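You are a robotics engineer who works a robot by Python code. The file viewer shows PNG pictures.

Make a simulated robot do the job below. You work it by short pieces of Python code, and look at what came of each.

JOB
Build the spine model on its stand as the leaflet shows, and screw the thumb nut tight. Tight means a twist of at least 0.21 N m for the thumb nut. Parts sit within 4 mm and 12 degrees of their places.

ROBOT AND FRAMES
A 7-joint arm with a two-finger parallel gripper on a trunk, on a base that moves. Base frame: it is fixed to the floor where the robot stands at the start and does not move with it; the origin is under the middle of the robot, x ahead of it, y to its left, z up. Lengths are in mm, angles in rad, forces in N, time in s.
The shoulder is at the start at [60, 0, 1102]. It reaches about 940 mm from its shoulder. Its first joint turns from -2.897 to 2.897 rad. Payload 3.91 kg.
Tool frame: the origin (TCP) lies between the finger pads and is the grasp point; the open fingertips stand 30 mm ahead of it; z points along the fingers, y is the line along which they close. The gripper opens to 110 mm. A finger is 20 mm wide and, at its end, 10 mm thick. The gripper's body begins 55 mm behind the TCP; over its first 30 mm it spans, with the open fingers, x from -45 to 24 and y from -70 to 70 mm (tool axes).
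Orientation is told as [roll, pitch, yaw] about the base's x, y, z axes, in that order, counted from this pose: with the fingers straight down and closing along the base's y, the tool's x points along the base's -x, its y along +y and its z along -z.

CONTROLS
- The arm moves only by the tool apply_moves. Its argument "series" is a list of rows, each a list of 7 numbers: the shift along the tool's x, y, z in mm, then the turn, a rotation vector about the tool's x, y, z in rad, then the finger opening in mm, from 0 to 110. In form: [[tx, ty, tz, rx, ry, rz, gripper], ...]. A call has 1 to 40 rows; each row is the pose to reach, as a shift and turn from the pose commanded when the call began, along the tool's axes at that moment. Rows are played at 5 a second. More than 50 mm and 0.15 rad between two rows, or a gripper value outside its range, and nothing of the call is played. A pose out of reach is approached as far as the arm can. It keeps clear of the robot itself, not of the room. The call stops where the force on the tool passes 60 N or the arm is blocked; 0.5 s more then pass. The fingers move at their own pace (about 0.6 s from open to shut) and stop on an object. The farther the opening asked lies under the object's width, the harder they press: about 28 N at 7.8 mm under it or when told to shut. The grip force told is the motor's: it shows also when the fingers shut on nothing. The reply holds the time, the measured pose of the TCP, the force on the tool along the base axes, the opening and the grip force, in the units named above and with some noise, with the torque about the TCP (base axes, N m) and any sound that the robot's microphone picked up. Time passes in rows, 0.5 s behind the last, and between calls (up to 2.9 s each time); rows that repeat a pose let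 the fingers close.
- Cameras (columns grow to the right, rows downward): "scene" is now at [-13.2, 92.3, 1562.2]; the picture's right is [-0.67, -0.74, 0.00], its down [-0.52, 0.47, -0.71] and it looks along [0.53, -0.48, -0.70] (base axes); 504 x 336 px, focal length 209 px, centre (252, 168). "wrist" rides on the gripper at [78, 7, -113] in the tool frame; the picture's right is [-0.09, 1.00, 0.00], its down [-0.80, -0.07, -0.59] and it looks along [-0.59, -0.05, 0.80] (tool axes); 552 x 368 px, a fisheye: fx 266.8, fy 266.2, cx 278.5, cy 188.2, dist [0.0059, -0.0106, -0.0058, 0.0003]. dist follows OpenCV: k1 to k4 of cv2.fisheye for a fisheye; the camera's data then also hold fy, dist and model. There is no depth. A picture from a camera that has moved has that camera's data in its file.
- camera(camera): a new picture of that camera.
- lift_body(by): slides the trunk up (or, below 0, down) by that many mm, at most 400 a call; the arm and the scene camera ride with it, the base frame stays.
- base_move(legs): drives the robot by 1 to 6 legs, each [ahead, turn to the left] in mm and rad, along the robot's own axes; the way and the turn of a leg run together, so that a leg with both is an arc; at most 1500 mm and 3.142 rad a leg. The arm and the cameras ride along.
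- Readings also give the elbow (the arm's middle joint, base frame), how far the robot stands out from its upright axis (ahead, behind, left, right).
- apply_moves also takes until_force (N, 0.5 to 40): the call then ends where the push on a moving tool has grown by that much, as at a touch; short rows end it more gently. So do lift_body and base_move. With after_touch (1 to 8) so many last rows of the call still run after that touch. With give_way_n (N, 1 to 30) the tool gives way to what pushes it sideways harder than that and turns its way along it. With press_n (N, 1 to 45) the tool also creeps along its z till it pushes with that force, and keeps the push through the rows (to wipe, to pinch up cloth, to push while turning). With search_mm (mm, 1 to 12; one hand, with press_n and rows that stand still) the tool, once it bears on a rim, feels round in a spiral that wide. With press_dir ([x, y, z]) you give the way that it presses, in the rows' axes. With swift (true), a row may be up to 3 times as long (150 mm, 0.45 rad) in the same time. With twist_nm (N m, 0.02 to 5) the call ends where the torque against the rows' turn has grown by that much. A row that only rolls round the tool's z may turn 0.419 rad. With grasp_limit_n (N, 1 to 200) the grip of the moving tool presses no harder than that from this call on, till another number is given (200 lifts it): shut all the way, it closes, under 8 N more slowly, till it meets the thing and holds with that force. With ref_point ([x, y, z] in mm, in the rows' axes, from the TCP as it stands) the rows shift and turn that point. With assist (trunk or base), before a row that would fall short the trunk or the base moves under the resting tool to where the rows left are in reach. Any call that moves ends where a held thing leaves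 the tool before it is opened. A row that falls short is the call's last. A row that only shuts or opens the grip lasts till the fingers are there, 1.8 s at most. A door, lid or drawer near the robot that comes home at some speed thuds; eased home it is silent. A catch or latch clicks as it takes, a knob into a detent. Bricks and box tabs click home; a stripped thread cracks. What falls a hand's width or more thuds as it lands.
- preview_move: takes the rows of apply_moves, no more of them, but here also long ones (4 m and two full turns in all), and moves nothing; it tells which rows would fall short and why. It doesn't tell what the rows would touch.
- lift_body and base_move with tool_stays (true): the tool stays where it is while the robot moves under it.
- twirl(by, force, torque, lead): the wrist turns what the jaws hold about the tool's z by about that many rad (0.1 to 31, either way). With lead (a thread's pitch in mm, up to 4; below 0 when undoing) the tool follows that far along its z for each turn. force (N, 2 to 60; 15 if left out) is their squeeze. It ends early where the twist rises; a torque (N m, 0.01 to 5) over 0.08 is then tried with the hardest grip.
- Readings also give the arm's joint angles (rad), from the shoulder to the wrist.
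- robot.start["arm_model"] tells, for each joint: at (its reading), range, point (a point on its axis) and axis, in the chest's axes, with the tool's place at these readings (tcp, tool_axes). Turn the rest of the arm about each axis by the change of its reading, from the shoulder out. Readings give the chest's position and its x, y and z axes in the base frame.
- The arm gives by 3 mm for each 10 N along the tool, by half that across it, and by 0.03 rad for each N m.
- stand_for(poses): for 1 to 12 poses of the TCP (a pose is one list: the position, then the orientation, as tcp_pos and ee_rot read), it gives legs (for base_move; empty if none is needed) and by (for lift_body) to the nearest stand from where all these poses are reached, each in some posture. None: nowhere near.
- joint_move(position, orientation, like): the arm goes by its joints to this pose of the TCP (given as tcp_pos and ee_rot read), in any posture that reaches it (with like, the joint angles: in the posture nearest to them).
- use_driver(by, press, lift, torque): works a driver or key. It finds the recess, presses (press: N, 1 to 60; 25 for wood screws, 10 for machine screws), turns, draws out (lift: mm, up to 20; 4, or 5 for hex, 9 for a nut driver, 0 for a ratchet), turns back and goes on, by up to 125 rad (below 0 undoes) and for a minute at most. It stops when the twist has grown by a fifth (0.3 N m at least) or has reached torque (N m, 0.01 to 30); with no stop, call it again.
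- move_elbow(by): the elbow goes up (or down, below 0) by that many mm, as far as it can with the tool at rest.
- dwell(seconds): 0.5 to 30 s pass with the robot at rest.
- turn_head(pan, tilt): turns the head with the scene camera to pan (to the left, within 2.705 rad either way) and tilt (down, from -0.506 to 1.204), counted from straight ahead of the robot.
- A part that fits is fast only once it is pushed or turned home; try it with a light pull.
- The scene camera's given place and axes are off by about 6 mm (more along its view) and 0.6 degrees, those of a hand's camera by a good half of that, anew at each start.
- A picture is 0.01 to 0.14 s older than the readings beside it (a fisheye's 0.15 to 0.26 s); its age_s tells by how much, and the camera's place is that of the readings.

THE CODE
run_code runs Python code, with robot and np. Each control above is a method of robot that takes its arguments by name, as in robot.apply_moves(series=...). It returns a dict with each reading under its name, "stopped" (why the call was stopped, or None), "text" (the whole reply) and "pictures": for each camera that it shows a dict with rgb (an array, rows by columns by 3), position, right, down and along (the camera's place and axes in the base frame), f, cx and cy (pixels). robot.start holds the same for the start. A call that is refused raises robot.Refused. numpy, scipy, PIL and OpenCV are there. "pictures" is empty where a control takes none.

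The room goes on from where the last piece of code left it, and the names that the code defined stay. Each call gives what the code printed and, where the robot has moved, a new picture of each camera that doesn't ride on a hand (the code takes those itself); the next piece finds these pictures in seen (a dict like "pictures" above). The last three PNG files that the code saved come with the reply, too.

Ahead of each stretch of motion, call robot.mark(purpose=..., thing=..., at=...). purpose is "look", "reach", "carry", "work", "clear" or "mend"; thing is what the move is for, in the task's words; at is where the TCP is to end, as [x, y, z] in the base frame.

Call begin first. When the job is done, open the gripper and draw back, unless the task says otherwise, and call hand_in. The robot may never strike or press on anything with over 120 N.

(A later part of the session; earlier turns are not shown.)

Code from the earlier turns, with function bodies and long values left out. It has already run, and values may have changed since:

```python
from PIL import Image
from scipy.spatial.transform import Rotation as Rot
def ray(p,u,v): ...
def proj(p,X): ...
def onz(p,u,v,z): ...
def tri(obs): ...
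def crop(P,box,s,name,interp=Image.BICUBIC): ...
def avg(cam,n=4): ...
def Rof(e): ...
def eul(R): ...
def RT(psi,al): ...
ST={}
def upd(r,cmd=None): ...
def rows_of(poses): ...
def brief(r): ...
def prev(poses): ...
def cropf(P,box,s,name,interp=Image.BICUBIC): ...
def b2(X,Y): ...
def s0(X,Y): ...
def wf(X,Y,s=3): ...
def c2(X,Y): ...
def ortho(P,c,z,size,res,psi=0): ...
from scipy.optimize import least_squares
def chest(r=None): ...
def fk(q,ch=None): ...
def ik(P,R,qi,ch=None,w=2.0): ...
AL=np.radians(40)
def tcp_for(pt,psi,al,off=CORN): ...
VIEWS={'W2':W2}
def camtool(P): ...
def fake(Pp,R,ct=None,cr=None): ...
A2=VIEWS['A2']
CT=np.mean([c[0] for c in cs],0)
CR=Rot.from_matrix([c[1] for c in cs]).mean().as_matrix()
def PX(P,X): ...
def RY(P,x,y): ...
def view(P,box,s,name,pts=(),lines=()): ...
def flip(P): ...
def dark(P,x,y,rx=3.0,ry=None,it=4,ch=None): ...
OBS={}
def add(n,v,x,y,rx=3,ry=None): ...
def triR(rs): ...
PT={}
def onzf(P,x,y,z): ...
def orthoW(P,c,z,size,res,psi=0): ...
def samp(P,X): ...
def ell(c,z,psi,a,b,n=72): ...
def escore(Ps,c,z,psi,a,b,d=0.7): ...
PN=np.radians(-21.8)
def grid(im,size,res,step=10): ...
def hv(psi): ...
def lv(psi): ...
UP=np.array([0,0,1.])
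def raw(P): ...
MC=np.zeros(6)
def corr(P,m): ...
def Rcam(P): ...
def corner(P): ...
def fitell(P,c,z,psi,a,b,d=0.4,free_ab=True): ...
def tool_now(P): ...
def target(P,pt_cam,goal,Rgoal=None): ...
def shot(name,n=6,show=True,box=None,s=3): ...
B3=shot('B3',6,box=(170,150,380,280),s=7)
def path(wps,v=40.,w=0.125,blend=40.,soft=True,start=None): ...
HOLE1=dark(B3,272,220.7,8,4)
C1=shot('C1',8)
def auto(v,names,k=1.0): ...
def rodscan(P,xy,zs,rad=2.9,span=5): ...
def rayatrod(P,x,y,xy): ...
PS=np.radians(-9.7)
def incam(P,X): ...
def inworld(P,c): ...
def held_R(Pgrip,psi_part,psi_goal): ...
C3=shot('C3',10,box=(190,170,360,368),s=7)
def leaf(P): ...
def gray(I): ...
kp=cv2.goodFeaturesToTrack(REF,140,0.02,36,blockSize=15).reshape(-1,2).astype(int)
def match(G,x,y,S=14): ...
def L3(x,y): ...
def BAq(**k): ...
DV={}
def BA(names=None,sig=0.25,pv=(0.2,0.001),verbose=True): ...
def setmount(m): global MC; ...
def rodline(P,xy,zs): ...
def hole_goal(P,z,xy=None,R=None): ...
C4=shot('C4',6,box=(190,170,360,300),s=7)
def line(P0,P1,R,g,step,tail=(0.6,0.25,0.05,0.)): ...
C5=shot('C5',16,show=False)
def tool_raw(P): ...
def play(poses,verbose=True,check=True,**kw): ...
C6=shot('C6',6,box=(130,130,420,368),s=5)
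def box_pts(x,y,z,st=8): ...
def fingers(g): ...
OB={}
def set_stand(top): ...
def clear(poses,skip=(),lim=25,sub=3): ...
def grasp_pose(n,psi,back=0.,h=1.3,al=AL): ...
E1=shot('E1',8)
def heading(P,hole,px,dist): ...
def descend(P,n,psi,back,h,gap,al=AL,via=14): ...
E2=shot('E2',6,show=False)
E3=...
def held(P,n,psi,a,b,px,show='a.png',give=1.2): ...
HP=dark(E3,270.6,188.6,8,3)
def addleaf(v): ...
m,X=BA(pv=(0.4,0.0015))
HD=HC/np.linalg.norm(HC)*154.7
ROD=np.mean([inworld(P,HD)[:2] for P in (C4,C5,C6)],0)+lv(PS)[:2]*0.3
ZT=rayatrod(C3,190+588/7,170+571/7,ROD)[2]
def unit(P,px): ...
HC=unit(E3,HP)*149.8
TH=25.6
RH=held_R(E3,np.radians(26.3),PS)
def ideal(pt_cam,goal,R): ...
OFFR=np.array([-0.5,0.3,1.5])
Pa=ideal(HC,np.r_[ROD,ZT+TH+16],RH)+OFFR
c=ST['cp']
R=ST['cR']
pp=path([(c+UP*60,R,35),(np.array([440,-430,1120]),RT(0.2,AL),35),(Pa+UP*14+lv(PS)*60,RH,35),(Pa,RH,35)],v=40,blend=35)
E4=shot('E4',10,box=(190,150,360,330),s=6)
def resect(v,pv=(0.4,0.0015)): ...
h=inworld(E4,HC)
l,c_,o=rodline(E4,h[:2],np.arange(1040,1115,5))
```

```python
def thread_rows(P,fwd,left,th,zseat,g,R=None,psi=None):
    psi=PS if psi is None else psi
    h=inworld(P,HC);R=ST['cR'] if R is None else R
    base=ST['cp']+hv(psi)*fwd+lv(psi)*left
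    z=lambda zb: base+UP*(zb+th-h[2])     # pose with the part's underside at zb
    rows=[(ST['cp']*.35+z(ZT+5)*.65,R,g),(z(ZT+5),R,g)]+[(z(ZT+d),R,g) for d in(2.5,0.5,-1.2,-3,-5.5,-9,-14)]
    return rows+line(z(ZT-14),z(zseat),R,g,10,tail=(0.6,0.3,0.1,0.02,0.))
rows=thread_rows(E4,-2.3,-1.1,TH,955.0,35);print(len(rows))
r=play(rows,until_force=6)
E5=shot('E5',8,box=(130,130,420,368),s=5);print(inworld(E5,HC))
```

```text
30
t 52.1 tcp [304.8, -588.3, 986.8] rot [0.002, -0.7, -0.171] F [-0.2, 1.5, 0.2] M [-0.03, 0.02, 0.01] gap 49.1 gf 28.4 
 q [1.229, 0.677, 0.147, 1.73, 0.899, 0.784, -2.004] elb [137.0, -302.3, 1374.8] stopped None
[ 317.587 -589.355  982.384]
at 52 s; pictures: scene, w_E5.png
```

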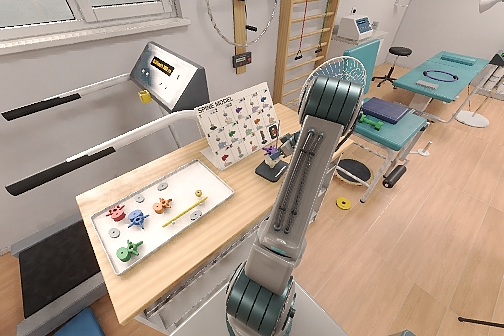

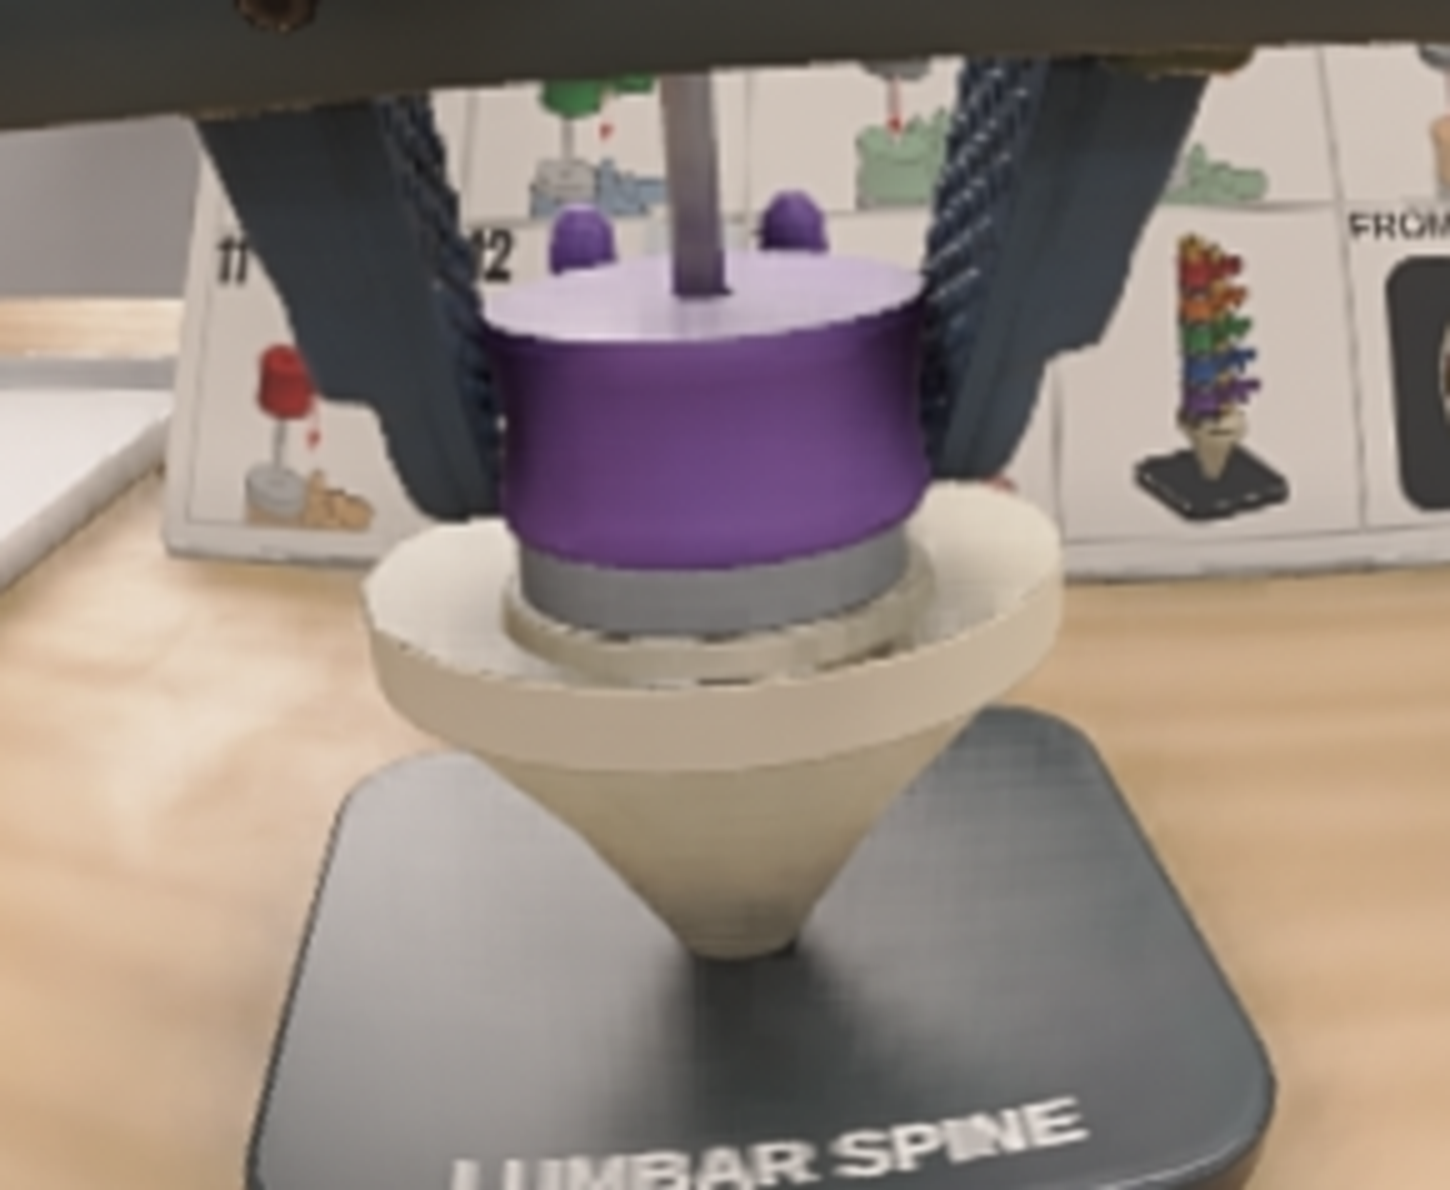

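```python
ca=triR([RY(C1,80+350/6,180+415/6),RY(A2,20+497/5,200+458/5),RY(E1,249/3,108+330/3)]);cb=triR([RY(C1,80+835/6,180+718/6),RY(A2,20+1155/5,200+516/5),RY(E1,360/3,108+578/3)]);print(ca,cb)
CA,CB=ca[0],cb[0]
for i,s in enumerate(np.linspace(0,1,14)): OB['cord%d'%i]=(*(CA+(CB-CA)*s)[:2],8,CA[2]+6)
set_stand(981)
c=ST['cp']-UP*1.5;R=ST['cR']
psi=np.radians(-12);Pg,Rg=grasp_pose('D3',psi,0,2)
pp=path([(c-hv(PS)*52+UP*22,R,62),(np.array([300,-470,1030]),R,60),(np.array([480,-370,1010]),Rg,58),(Pg-hv(psi)*14+UP*32,Rg,57)],v=40,blend=40,start=(c,R,62))
clear(pp);print(len(pp));prev(pp)
def release(c,R,g,thing,to):
    robot.mark(purpose='clear',thing=thing,at=np.round(to).tolist()); return play([(c,R,g)],verbose=False)
play([(c,R,35)],verbose=False)
release(c,R,62,'purple vertebra',c-hv(PS)*52+UP*22)
robot.mark(purpose='reach',thing='second disc',at=Pg.round().tolist())
r=play(pp)
F1=shot('F1',8)
```

```text
(array([ 564.458, -129.251,  877.969]), array([0.413, 0.727, 0.725])) (array([ 500.765, -308.474,  875.428]), array([0.223, 0.285, 0.21 ]))
close: {('body', 'rod'): (18.2, 0), ('fing', 'rod'): (18.6, 0), ('fing', 'sacrum'): (18.2, 0), ('fing', 'stack'): (0.0, 0), ('fing', 'arches'): (16.7, 0), ('fing', 'orange_arch'): (21.4, 15)}
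21
every row is in reach
t 57.9 tcp [689.1, -273.1, 923.8] rot [0.001, -0.693, -0.211] F [1.0, 0.1, -0.6] M [0.0, 0.02, 0.04] gap 56.8 gf 0.0 
 q [0.01, 0.688, -0.082, 1.957, 2.323, 0.271, -2.498] elb [384.8, -144.6, 1369.8] stopped None
at 58 s; pictures: scene, w_F1.png
```

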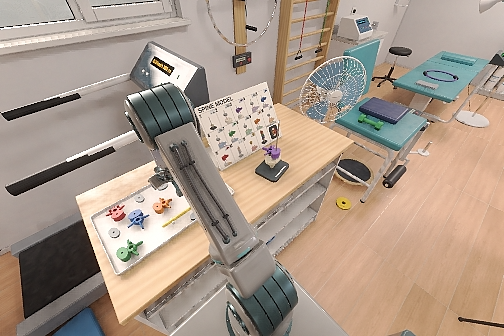

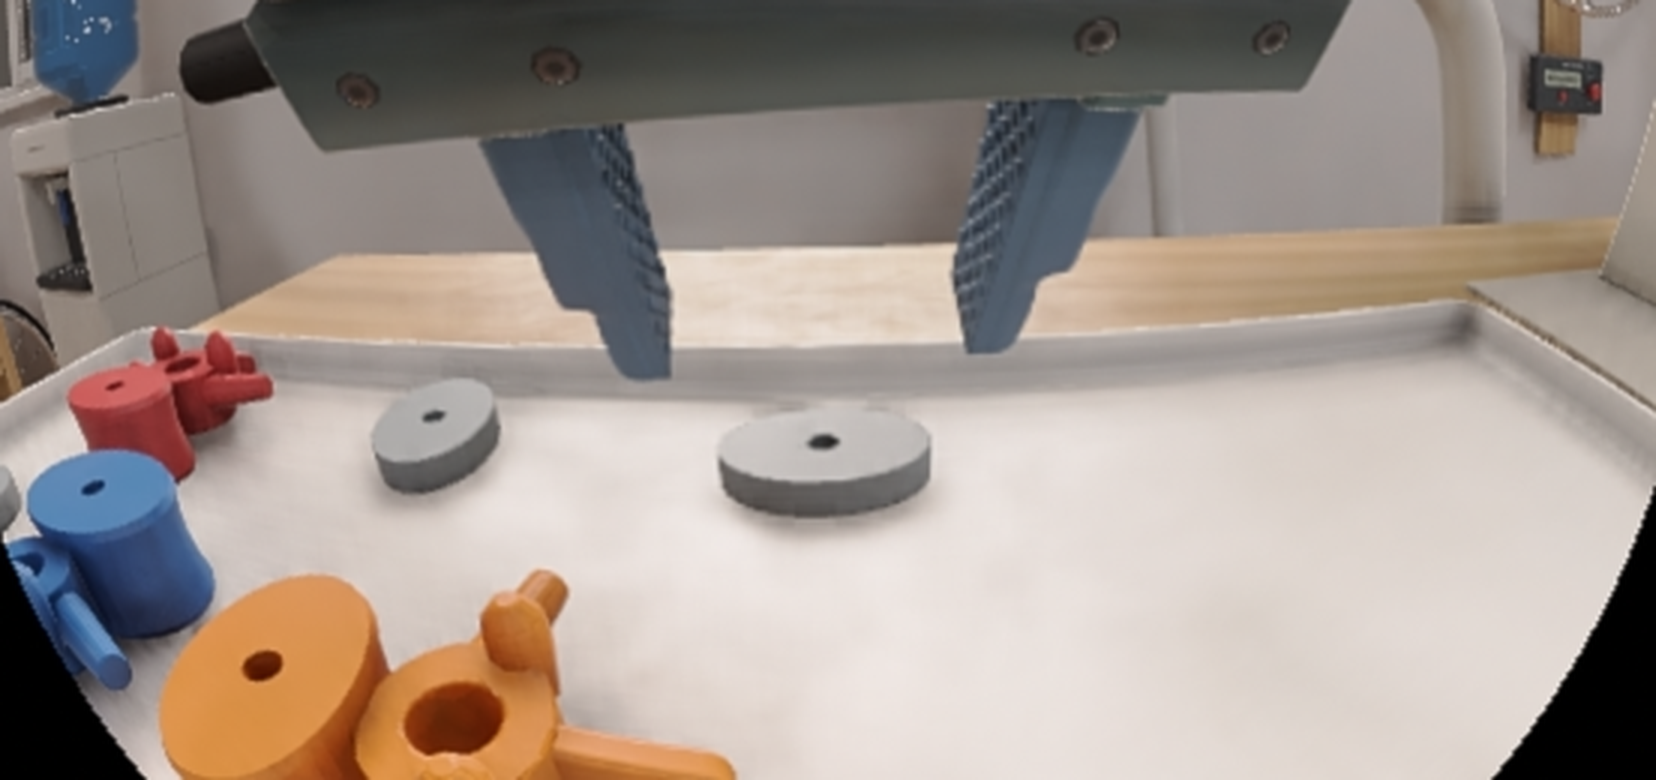

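```python
add('D3','F1',822/3,108+441/3,8,4.5);add('D4','F1',433/3,108+416/3,6,3.5);add('red','F1',114/3,108+386/3,4.5,3);add('blue','F1',92/3,108+487/3,6,4);add('orange','F1',262/3,108+665/3,10,8)
m,X=BA(pv=(0.4,0.0015));setmount(m);PT.update(X)
for n,a,ab in(('D3',-12,(23.4,15.8)),('D4',84,(23.4,15.8)),('orange',-105,(22,15.5)),('blue',156,(24,17)),('red',-21,(21,15))):
    e=fitell(F1,PT[n],PT[n][2],np.radians(a),*ab);print(n,np.degrees(e[0]).round(1),e[1].round(2),e[2].round(2),(e[3]-PT[n][:2]).round(2))
print(corner(F1))
Image.fromarray(np.hstack([grid(orthoW(F1,PT['D4'],z,(130,130),0.17,PN),(130,130),0.17) for z in (862.5,871)])).save('a.png')
```

```text
mount [-0.384  0.255  1.582] [-0.18   0.002 -0.003] sd [0.692 1.986 0.902] [0.062 0.074 0.079]
A1 [-0.54 -0.03 -1.28] [ 0.06  0.08 -0.05] max res 0.45
A2 [-0.05 -0.05 -1.22] [ 0.08  0.18 -0.08] max res 0.34
B1 [-1.01 -0.49 -0.27] [-0.09  0.22 -0.1 ] max res 0.45
B2 [-1.16  0.91 -0.38] [-0.05  0.02 -0.13] max res 0.02
B3 [ 0.48 -0.01 -0.33] [ 0.   -0.05 -0.01] max res 0.4
C1 [0.36 0.11 0.1 ] [-0.01  0.01  0.04] max res 0.29
C2 [ 0.05 -0.19  0.67] [0.03 0.02 0.11] max res 0.38
C3 [0.15 0.01 0.34] [-0.04  0.1  -0.05] max res 0.19
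C4 [-0.24  0.04 -0.28] [ 0.01 -0.09  0.01] max res 0.73
C6 [-0.09  0.04 -0.16] [-0.02 -0.02  0.01] max res 0.5
E1 [-0.69 -0.51  0.25] [0.03 0.01 0.  ] max res 0.46
E2 [-0.03  0.32  0.03] [-0.02 -0.02 -0.  ] max res 0.07
E4 [ 0.03  0.09 -0.07] [-0.    0.03 -0.06] max res 0.27
F1 [ 0.   -0.05 -0.08] [-0.01 -0.01 -0.01] max res 0.06
W2 [-0.83  0.01 -0.11] [ 0.23 -0.02  0.15] max res 0.36
D1 [ 470.588 -366.016  871.022] 5
D2 [ 492.628 -225.18   871.056] 8
D3 [ 710.247 -277.944  871.056] 8
D4 [ 751.632 -185.422  871.048] 4
D5 [711.704 -33.132 871.04 ] 3
purple [ 593.919 -367.433  888.053] 7
blue [ 691.722 -116.546  887.936] 5
orange [ 639.176 -181.057  888.27 ] 6
green [606.668   5.246 889.537] 4
red [750.618 -86.714 888.01 ] 3
nut [ 540.548 -311.178  885.529] 6
lfL [ 536.607 -473.024  861.258] 2
rodbase [ 317.187 -590.931  946.581] 2
sachole [ 345.161 -595.855  941.861] 2
D3 -16.3 23.62 15.89 [-0.13  0.15]
D4 82.4 23.94 16.05 [-0.14  0.37]
orange -103.2 22.23 15.29 [-0.22  0.1 ]
blue 157.3 24.0 17.2 [ 0.1  -0.08]
red -19.2 20.47 15.32 [ 0.04 -0.2 ]
[ 699.648 -275.418  894.393]
at 58 s; pictures: a.png
```

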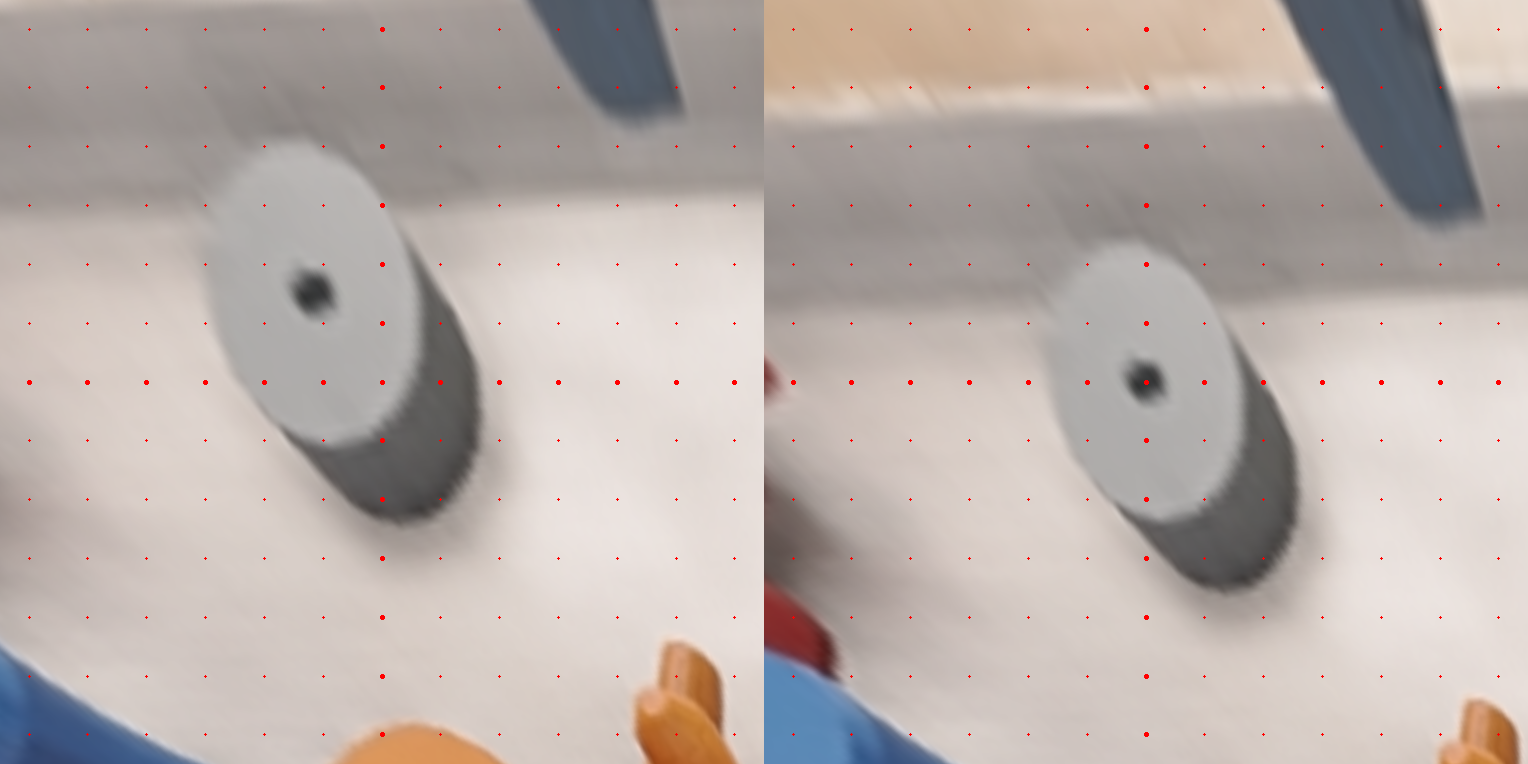

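```python
ZF=862.5
def lag(P): p_,R_=tool_raw(P); return (p_-P['cp']).round(2),(1000*Rot.from_matrix(R_@P['cR'].T).as_rotvec()).round(1)
print(lag(F1),lag(E5))
psi=np.radians(-16.3)
pp,Pg,Rg=descend(F1,'D3',psi,0.5,2.0,57)
clear(pp,skip=('D3',),lim=15)
r=play(pp,until_force=4)
F2=shot('F2',6,box=(170,150,380,280),s=6);print(corner(F2),PT['D3'],lag(F2))
q=PX(F2,PT['D3']);print(q,dark(F2,*q,8,4))
```

```text
(array([ 1.92, -0.63, -2.56]), array([ 1.6,  3.4, -1.2])) (array([ 0.37,  0.91, -0.67]), array([0.1, 2.6, 1.7]))
close: {('fing', 'floor'): (4.9, 5)}
t 60.2 tcp [698.0, -275.2, 895.6] rot [-0.002, -0.698, -0.285] F [0.1, -0.3, 0.6] M [-0.01, -0.01, -0.01] gap 56.8 gf 0.1 
 q [-0.159, 0.784, -0.264, 1.923, 2.424, 0.34, -2.429] elb [424.5, -113.6, 1347.2] stopped None
[ 708.168 -278.713  864.766] [ 710.247 -277.944  871.056] (array([ 0.24, -1.33, -2.33]), array([-1.1,  1.4, -1.9]))
[270.228 219.504] [272.104 220.658]
at 60 s; pictures: scene, w_F2.png
```

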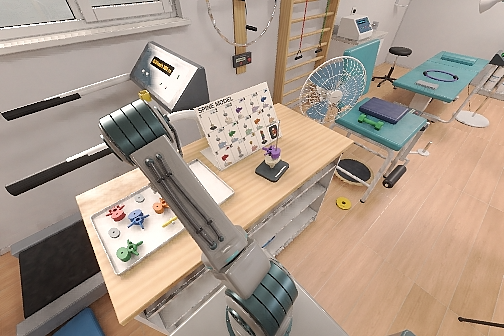

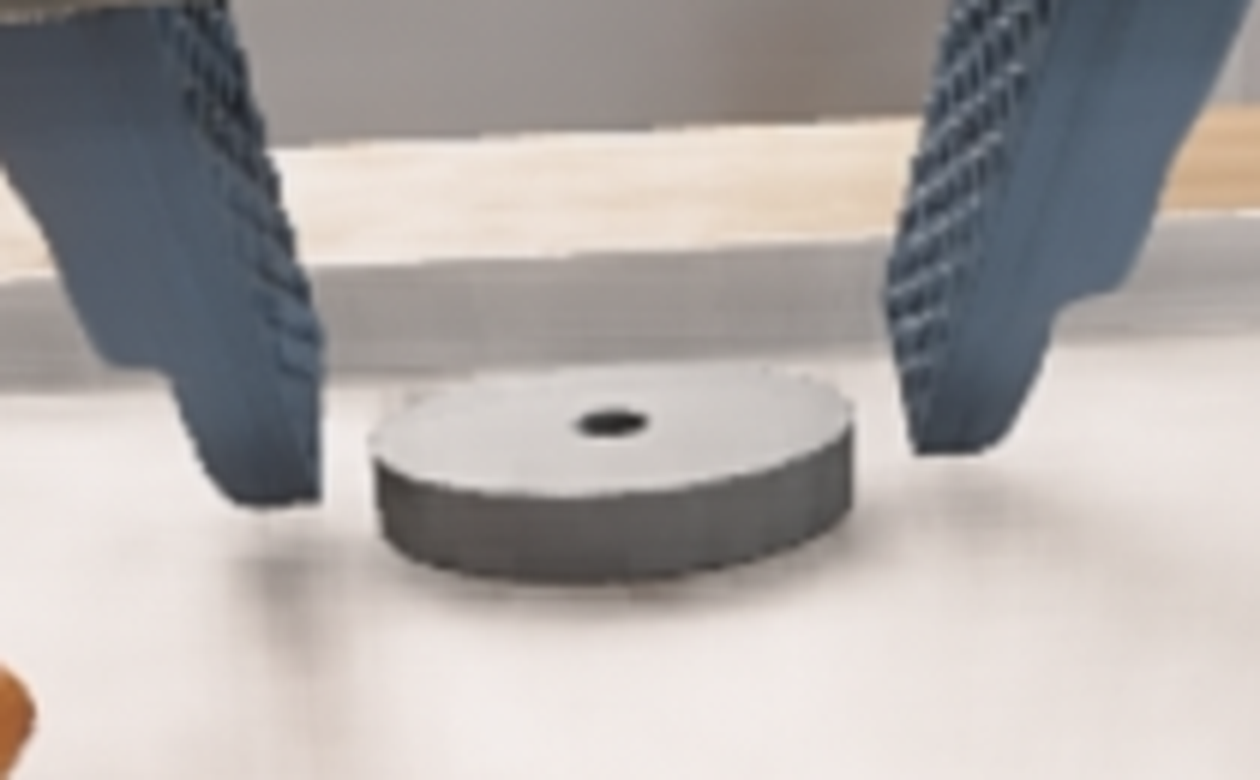

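```python
c=ST['cp']+hv(psi)*1.2-UP*1.6;R=ST['cR']
r=play([(c,R,54),(c,R,30),(c,R,30)])
F3=shot('F3',10,box=(170,150,380,280),s=6)
HP=dark(F3,272.8,219,8,4);print(HP,corner(F3))
u,d0,d1=held(F3,'D3',psi,23.4,15.9,HP)
```

```text
t 61.0 tcp [699.1, -273.8, 893.5] rot [-0.002, -0.698, -0.285] F [0.6, -0.4, 0.1] M [0.02, 0.01, 0.04] gap 45.4 gf 27.8 
 q [-0.162, 0.785, -0.265, 1.922, 2.426, 0.34, -2.429] elb [421.9, -113.2, 1345.2] stopped None
[272.694 218.948] [ 710.575 -277.611  864.442]
by place 154.05 z 871.77 | by width 153.2 fit -16.1 23.43 16.0 [-0.05 -0.02]
at 61 s; pictures: scene, w_F3.png, a.png
```

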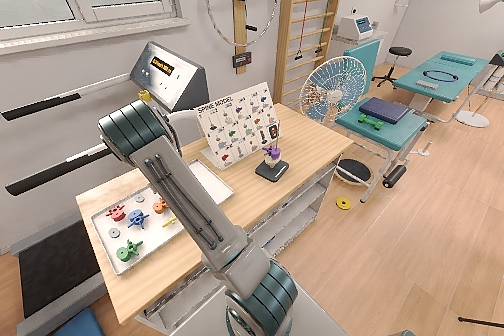

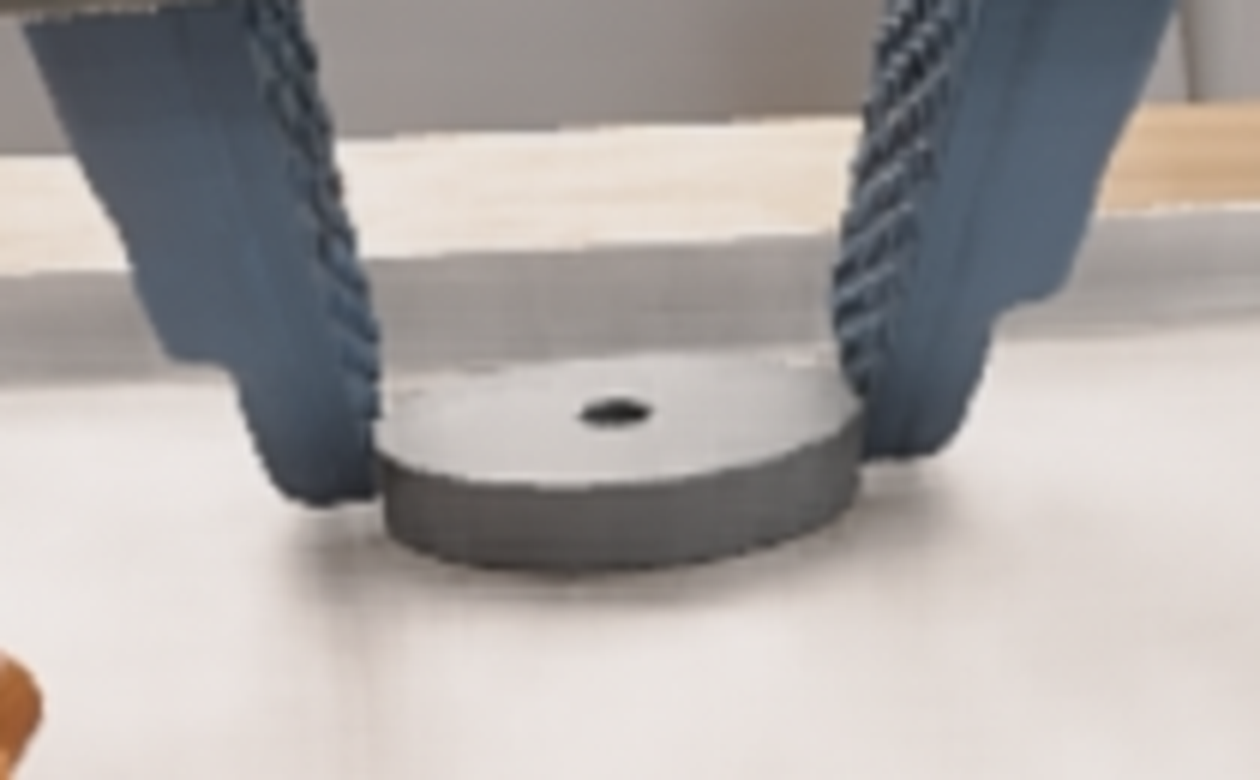

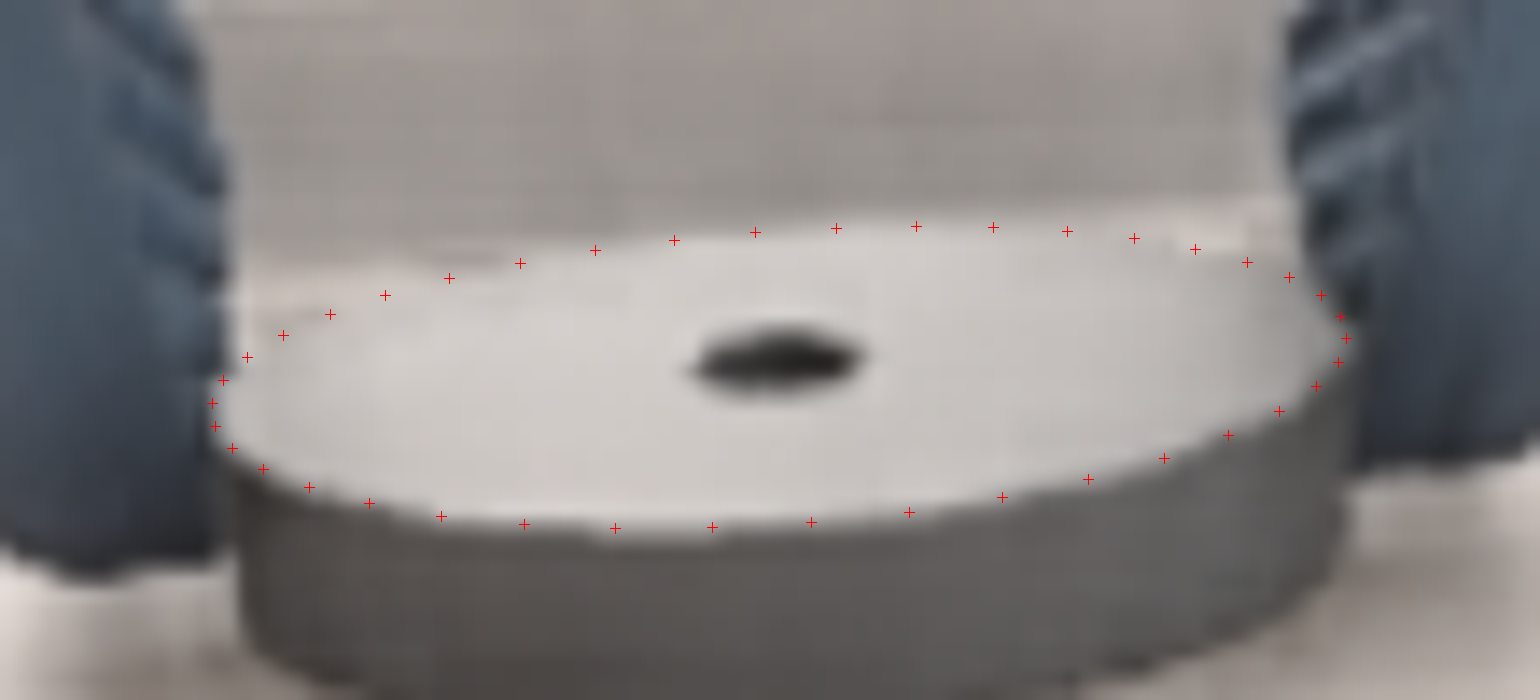

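```python
HPUR=HC.copy()
ests=[inworld(P,HD)[:2]+lv(PS)[:2]*d for P,d in ((C4,.6),(C5,.26),(C6,0))]+[inworld(E5,HPUR)[:2]+lv(PS)[:2]*.4];print(np.round(ests,2))
ROD=np.mean(ests,0);ZT=rayatrod(C3,190+588/7,170+571/7,ROD)[2];print(ROD,ZT)
HC=u*153.85;TH=8.5
RH=held_R(F3,np.radians(-16.2),PS)
def above_rod(th,gapz=16): return ideal(HC,np.r_[ROD,ZT+th+gapz],RH)+np.array([-2.2,0.,1.8])
def aligned(name,px,rx=8,ry=4,zs=np.arange(1050,1115,4)):
    P=shot(name,10,box=(190,150,360,330),s=6);addleaf(name);resect(name)
    h=inworld(P,HC);l,c_,o=rodline(P,h[:2],zs)
    fwd=(ROD-h[:2])@hv(PS)[:2];left=c_-l@h[:2]
    print('hole',h,'rod is ahead by %.2f, left by %.2f (stored place: %.2f)'%(fwd,left,(ROD-h[:2])@lv(PS)[:2]),'hole px moved',dark(P,*px,rx,ry)-px,'lag',lag(P))
    view(P,(190,150,360,330),6,'w_%s.png'%name,[PX(P,np.r_[ROD,ZT])])
    return P,fwd,left
Pa=above_rod(TH)
OB.pop('D3');set_stand(981)
c=ST['cp'];R=ST['cR']
pp=path([(c+UP*60-hv(psi)*15,R,30),(np.array([470,-400,1120]),RH,30),(Pa+UP*14+lv(PS)*60,RH,30),(Pa,RH,30)],v=42,blend=40)
clear(pp);print(len(pp))
robot.mark(purpose='carry',thing='second disc',at=(Pa-UP*170).round().tolist())
r=play(pp)
F4,fwd,left=aligned('F4',HP)
```

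```text
[[ 317.49 -590.65]
 [ 317.22 -590.17]
 [ 317.16 -590.34]
 [ 316.99 -589.6 ]]
[ 317.213 -590.191] 1135.7257724665524
close: {('fing', 'orange_arch'): (23.7, 0), ('fing', 'floor'): (9.9, 0), ('fing', 'rod'): (24.1, 15)}
20
t 65.2 tcp [305.9, -588.7, 1184.3] rot [-0.006, -0.7, -0.172] F [-0.2, -0.1, -0.1] M [-0.02, 0.02, -0.03] gap 45.5 gf 28.2 
 q [0.845, 0.44, -0.377, 1.529, 0.92, 1.218, -1.733] elb [191.3, -225.0, 1430.8] stopped None
F4 76
F4 dv [ 0.06  0.35 -1.22] [-0.05 -0.01 -0.02]
hole [ 316.924 -590.751 1161.366] rod is ahead by 0.19, left by -0.26 (stored place: 0.60) hole px moved [ 0.2   -0.082] lag (array([ 1.33,  0.05, -1.71]), array([-1.1,  0.8, -1.2]))
at 65 s; pictures: scene, w_F4.png
```

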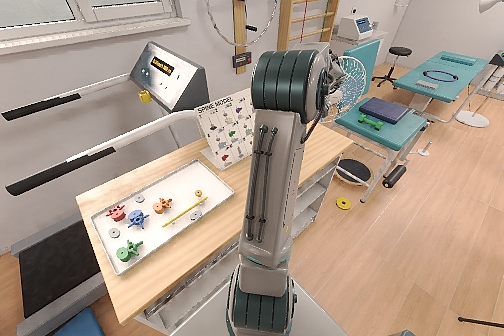

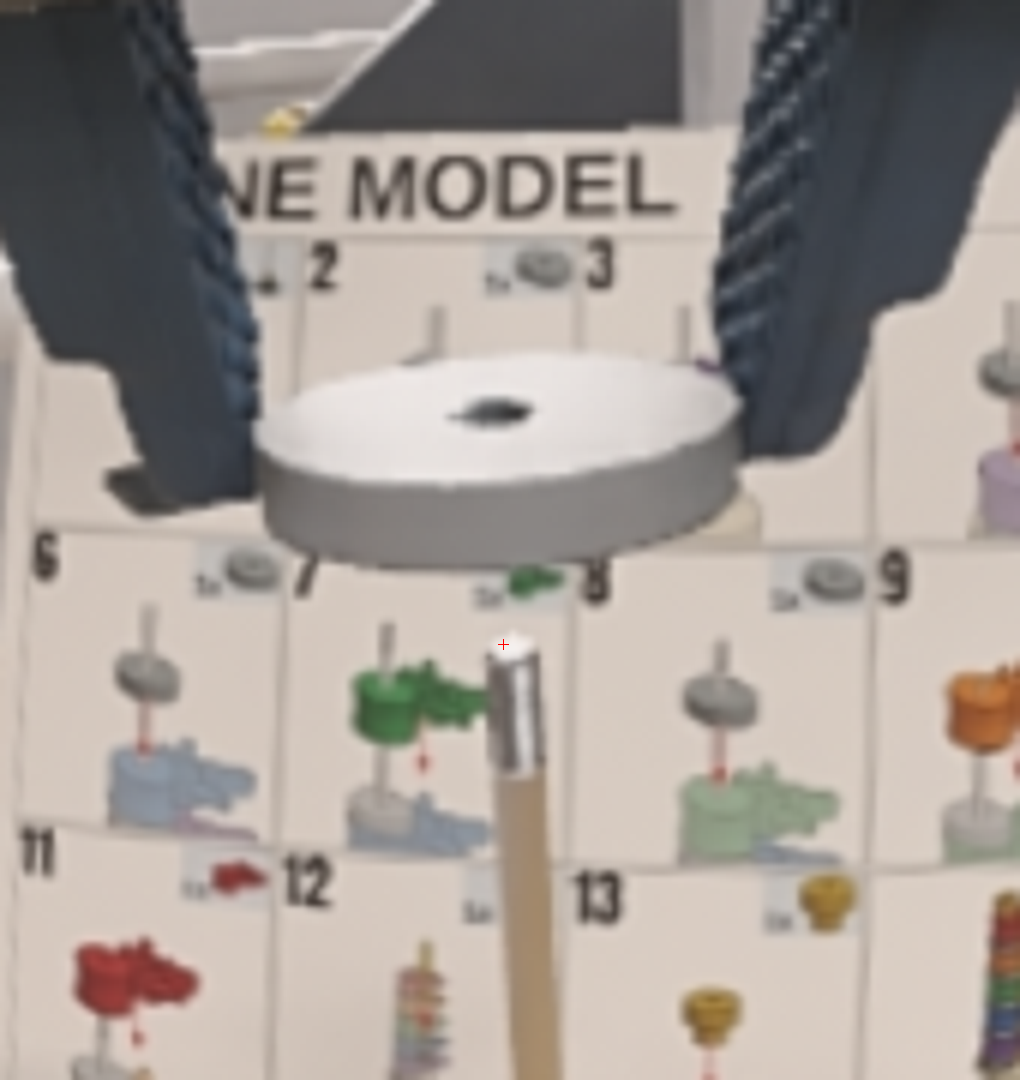

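```python
rows=thread_rows(F4,fwd,left,TH,980.6,30)
r=play(rows,until_force=6)
F5=shot('F5',8,box=(130,130,420,368),s=5);print(inworld(F5,HC))
```

```text
t 68.0 tcp [306.7, -588.5, 1152.6] rot [-0.004, -0.7, -0.172] F [0.2, -0.1, -0.3] M [0.01, -0.06, -0.01] gap 45.5 gf 27.8 
 q [0.855, 0.466, -0.36, 1.581, 0.946, 1.166, -1.794] elb [194.3, -233.9, 1427.7] stopped stopped in row 10: the force on the tool changed by as much as was asked; the commanded pose now lies on the row's line, as far along as the tool got
, tilt: [-0.738, 0.782]
stopped in row 10: the force on the tool changed by as much as was asked; the commanded pose now lies on the row's line, as far along as the tool got
[ 317.829 -591.705 1129.214]
at 68 s; pictures: scene, w_F5.png
```

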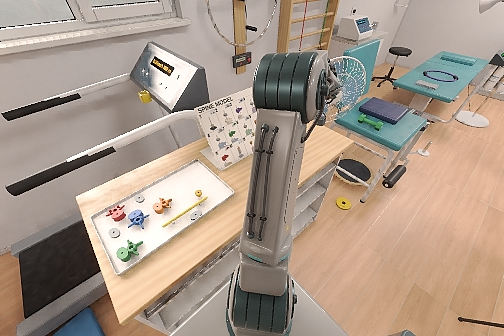

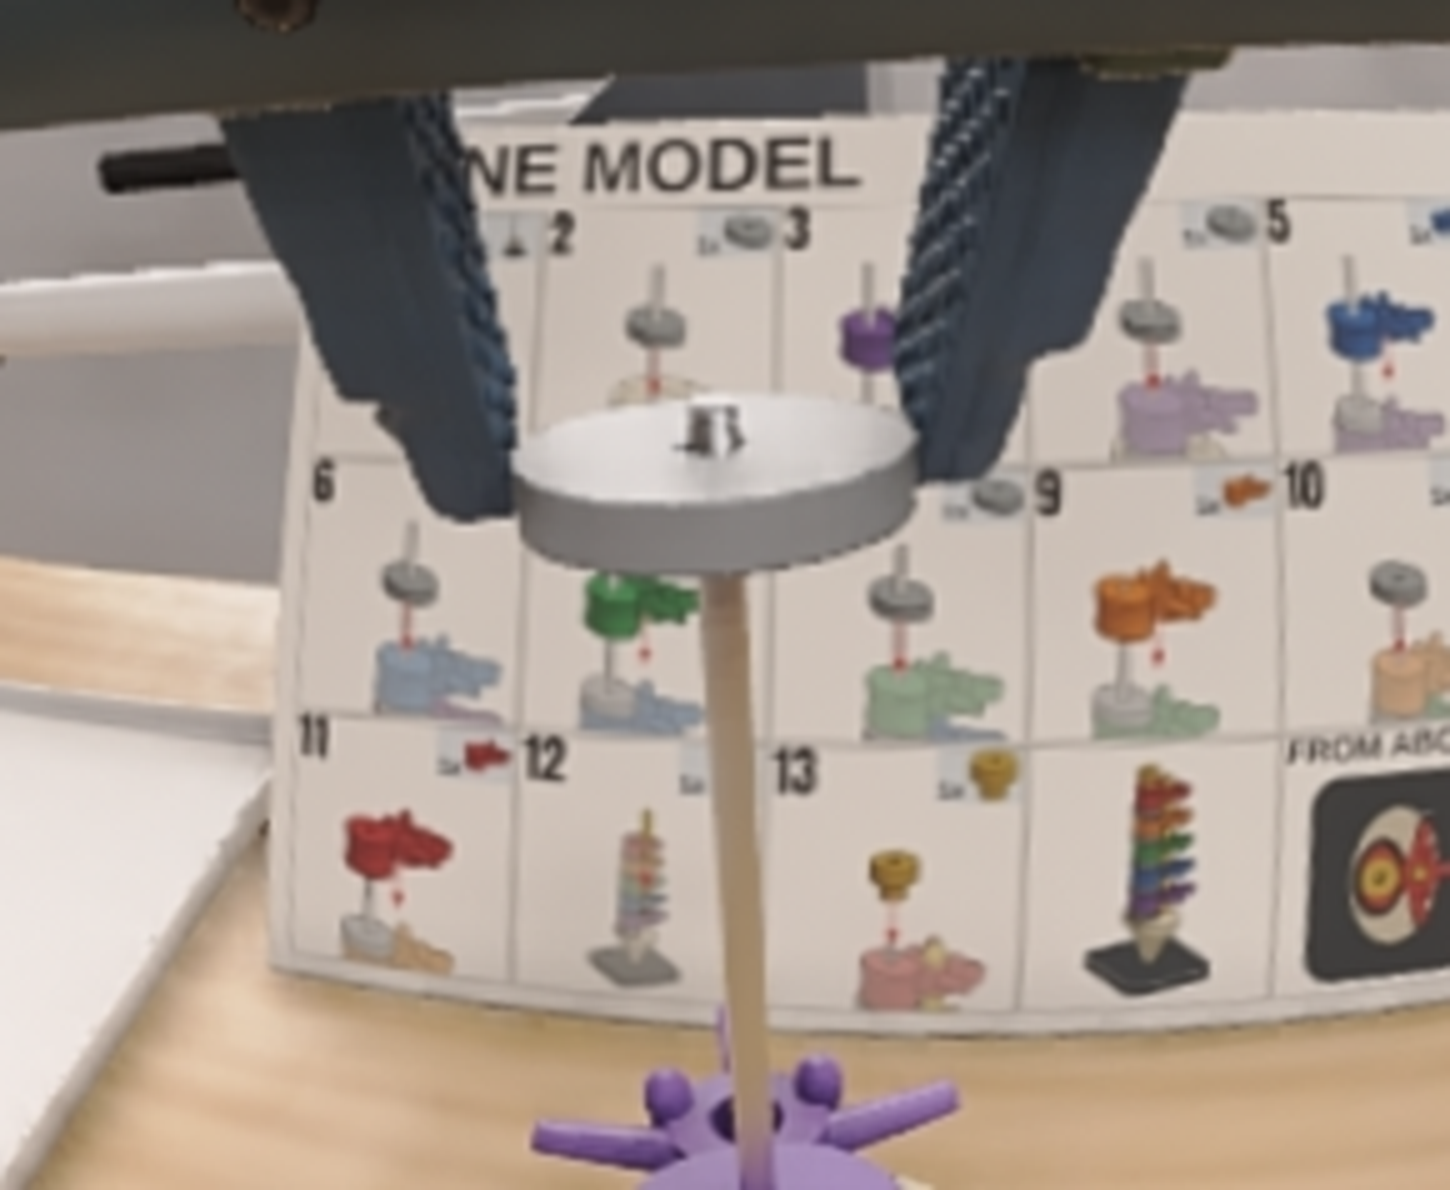

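```python
F5=shot('F5',16,show=False);addleaf('F5');resect('F5');addleaf('C5');resect('C5')
for P,hc in((C5,HD),(F5,HC),(C4,HD)):
    h=inworld(P,hc);l,c_,o=rodline(P,h[:2],np.arange(1050,1105,4));print(h,'ahead',((ROD-h[:2])@hv(PS)[:2]).round(2),'left',(c_-l@h[:2]).round(2),lag(P))
ims=[view(P,(255,195,291,260),20,None,[q]) for P,q in ((C5,HOLE1),(F5,HP))]
Image.fromarray(np.hstack([np.array(i) for i in ims])).save('a.png')
```

```text
F5 70
F5 dv [ 0.25  0.42 -1.47] [-0.04  0.02 -0.02]
C5 70
C5 dv [-0.41  0.01 -0.27] [ 0.09 -0.04 -0.08]
[ 316.704 -590.875 1129.438] ahead 0.39 left 0.13 (array([1.06, 1.08, 0.63]), array([-1.5, -1.1, -2.3]))
[ 316.636 -591.148 1130.069] ahead 0.41 left -0.07 (array([-0.09, -1.13, -0.4 ]), array([-0.7,  1.4, -0.7]))
[ 317.385 -591.245 1132.524] ahead -0.35 left 0.58 (array([ 0.78, -0.2 , -1.56]), array([-6.2,  1.5,  0.4]))
at 68 s; pictures: a.png
```

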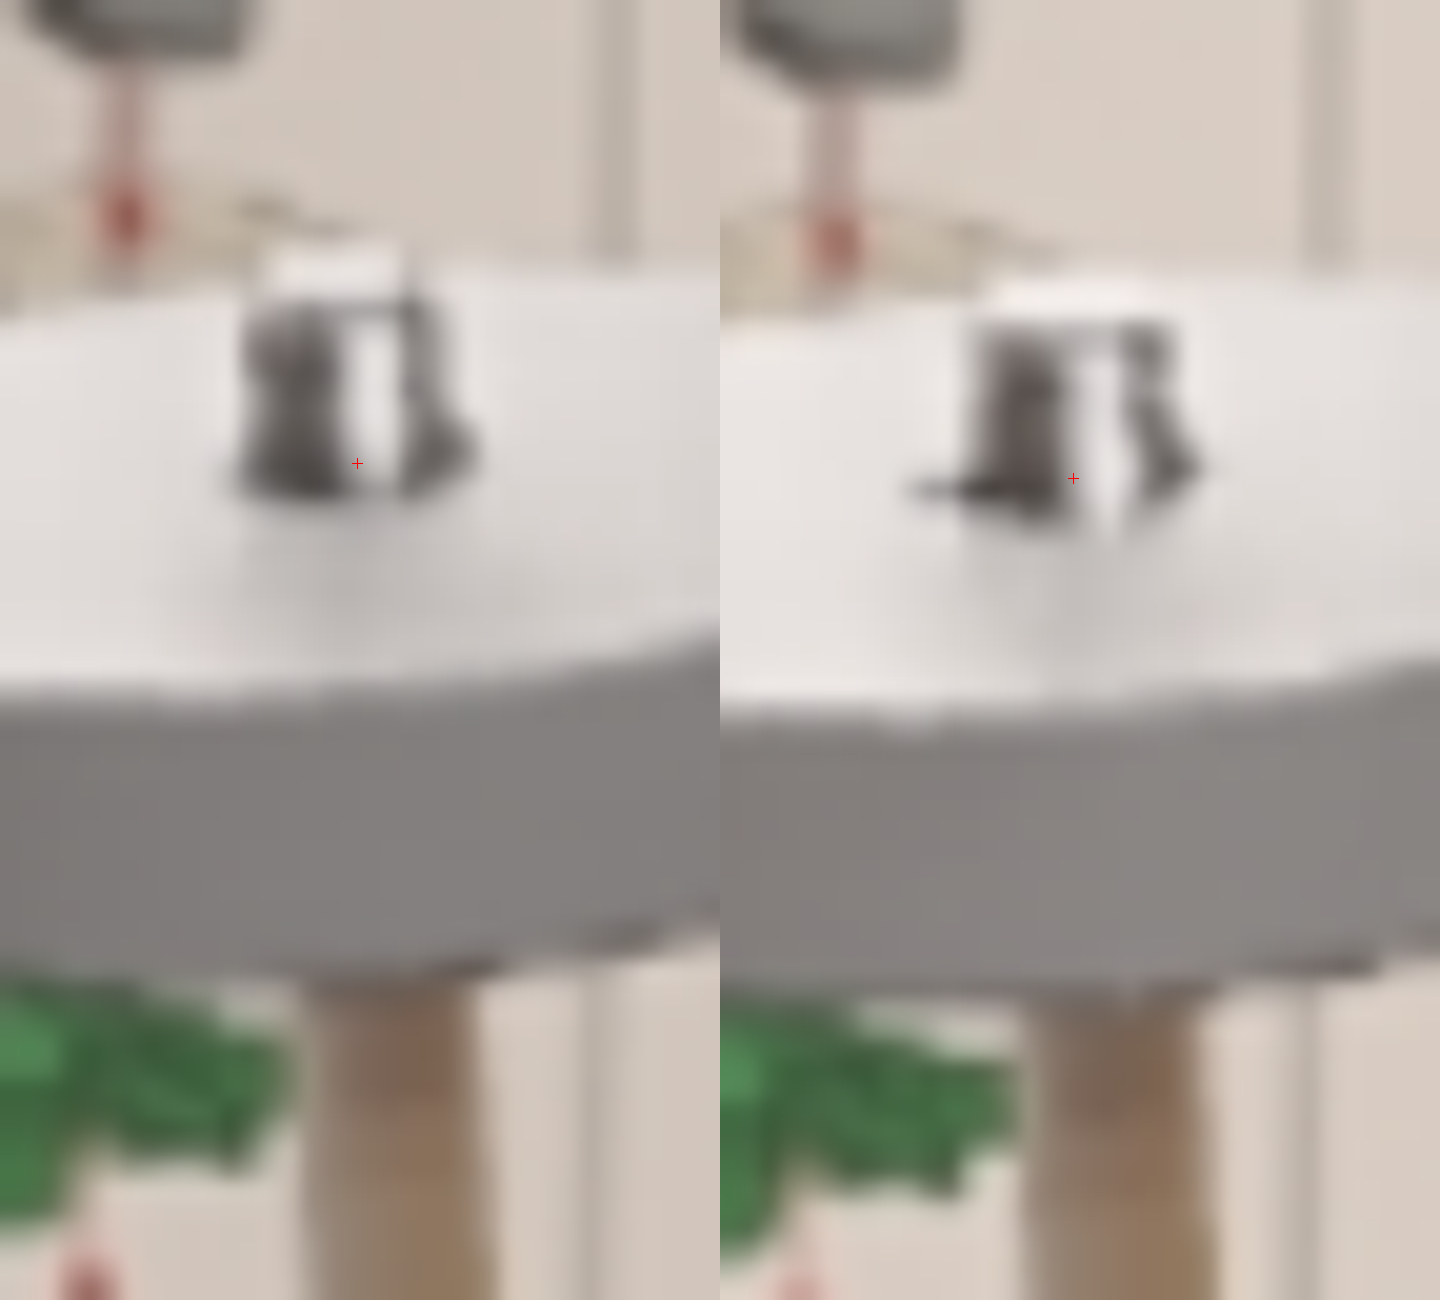

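```python
def go_on(P,fwd,left,th,zseat,g):
    h=inworld(P,HC);R=ST['cR'];P0=ST['cp']+hv(PS)*fwd+lv(PS)*left
    return [(P0-UP*1,R,g),(P0-UP*3.5,R,g)]+line(P0-UP*3.5,P0+UP*(zseat+th-h[2]),R,g,10,tail=(0.6,0.3,0.1,0.02,0.))
ST['cp']=rows[9][0]*[1,1,0]+UP*(tool_raw(F5)[0][2]+1.0)
r=play(go_on(F5,-0.4,0,TH,980.6,30),until_force=8)
F6=shot('F6',8,box=(130,130,420,368),s=5);print(inworld(F6,HC),lag(F6))
```

```text
t 74.7 tcp [306.4, -589.9, 1013.0] rot [-0.003, -0.702, -0.172] F [1.3, 3.5, 3.7] M [0.18, -0.03, 0.02] gap 45.5 gf 27.9 
 q [0.922, 0.644, -0.269, 1.719, 1.112, 0.977, -2.086] elb [196.0, -286.7, 1382.4] stopped None
[ 317.302 -589.83   989.536] (array([0.84, 1.35, 0.25]), array([ 1.2, -2.7,  0.4]))
at 75 s; pictures: scene, w_F6.png
```

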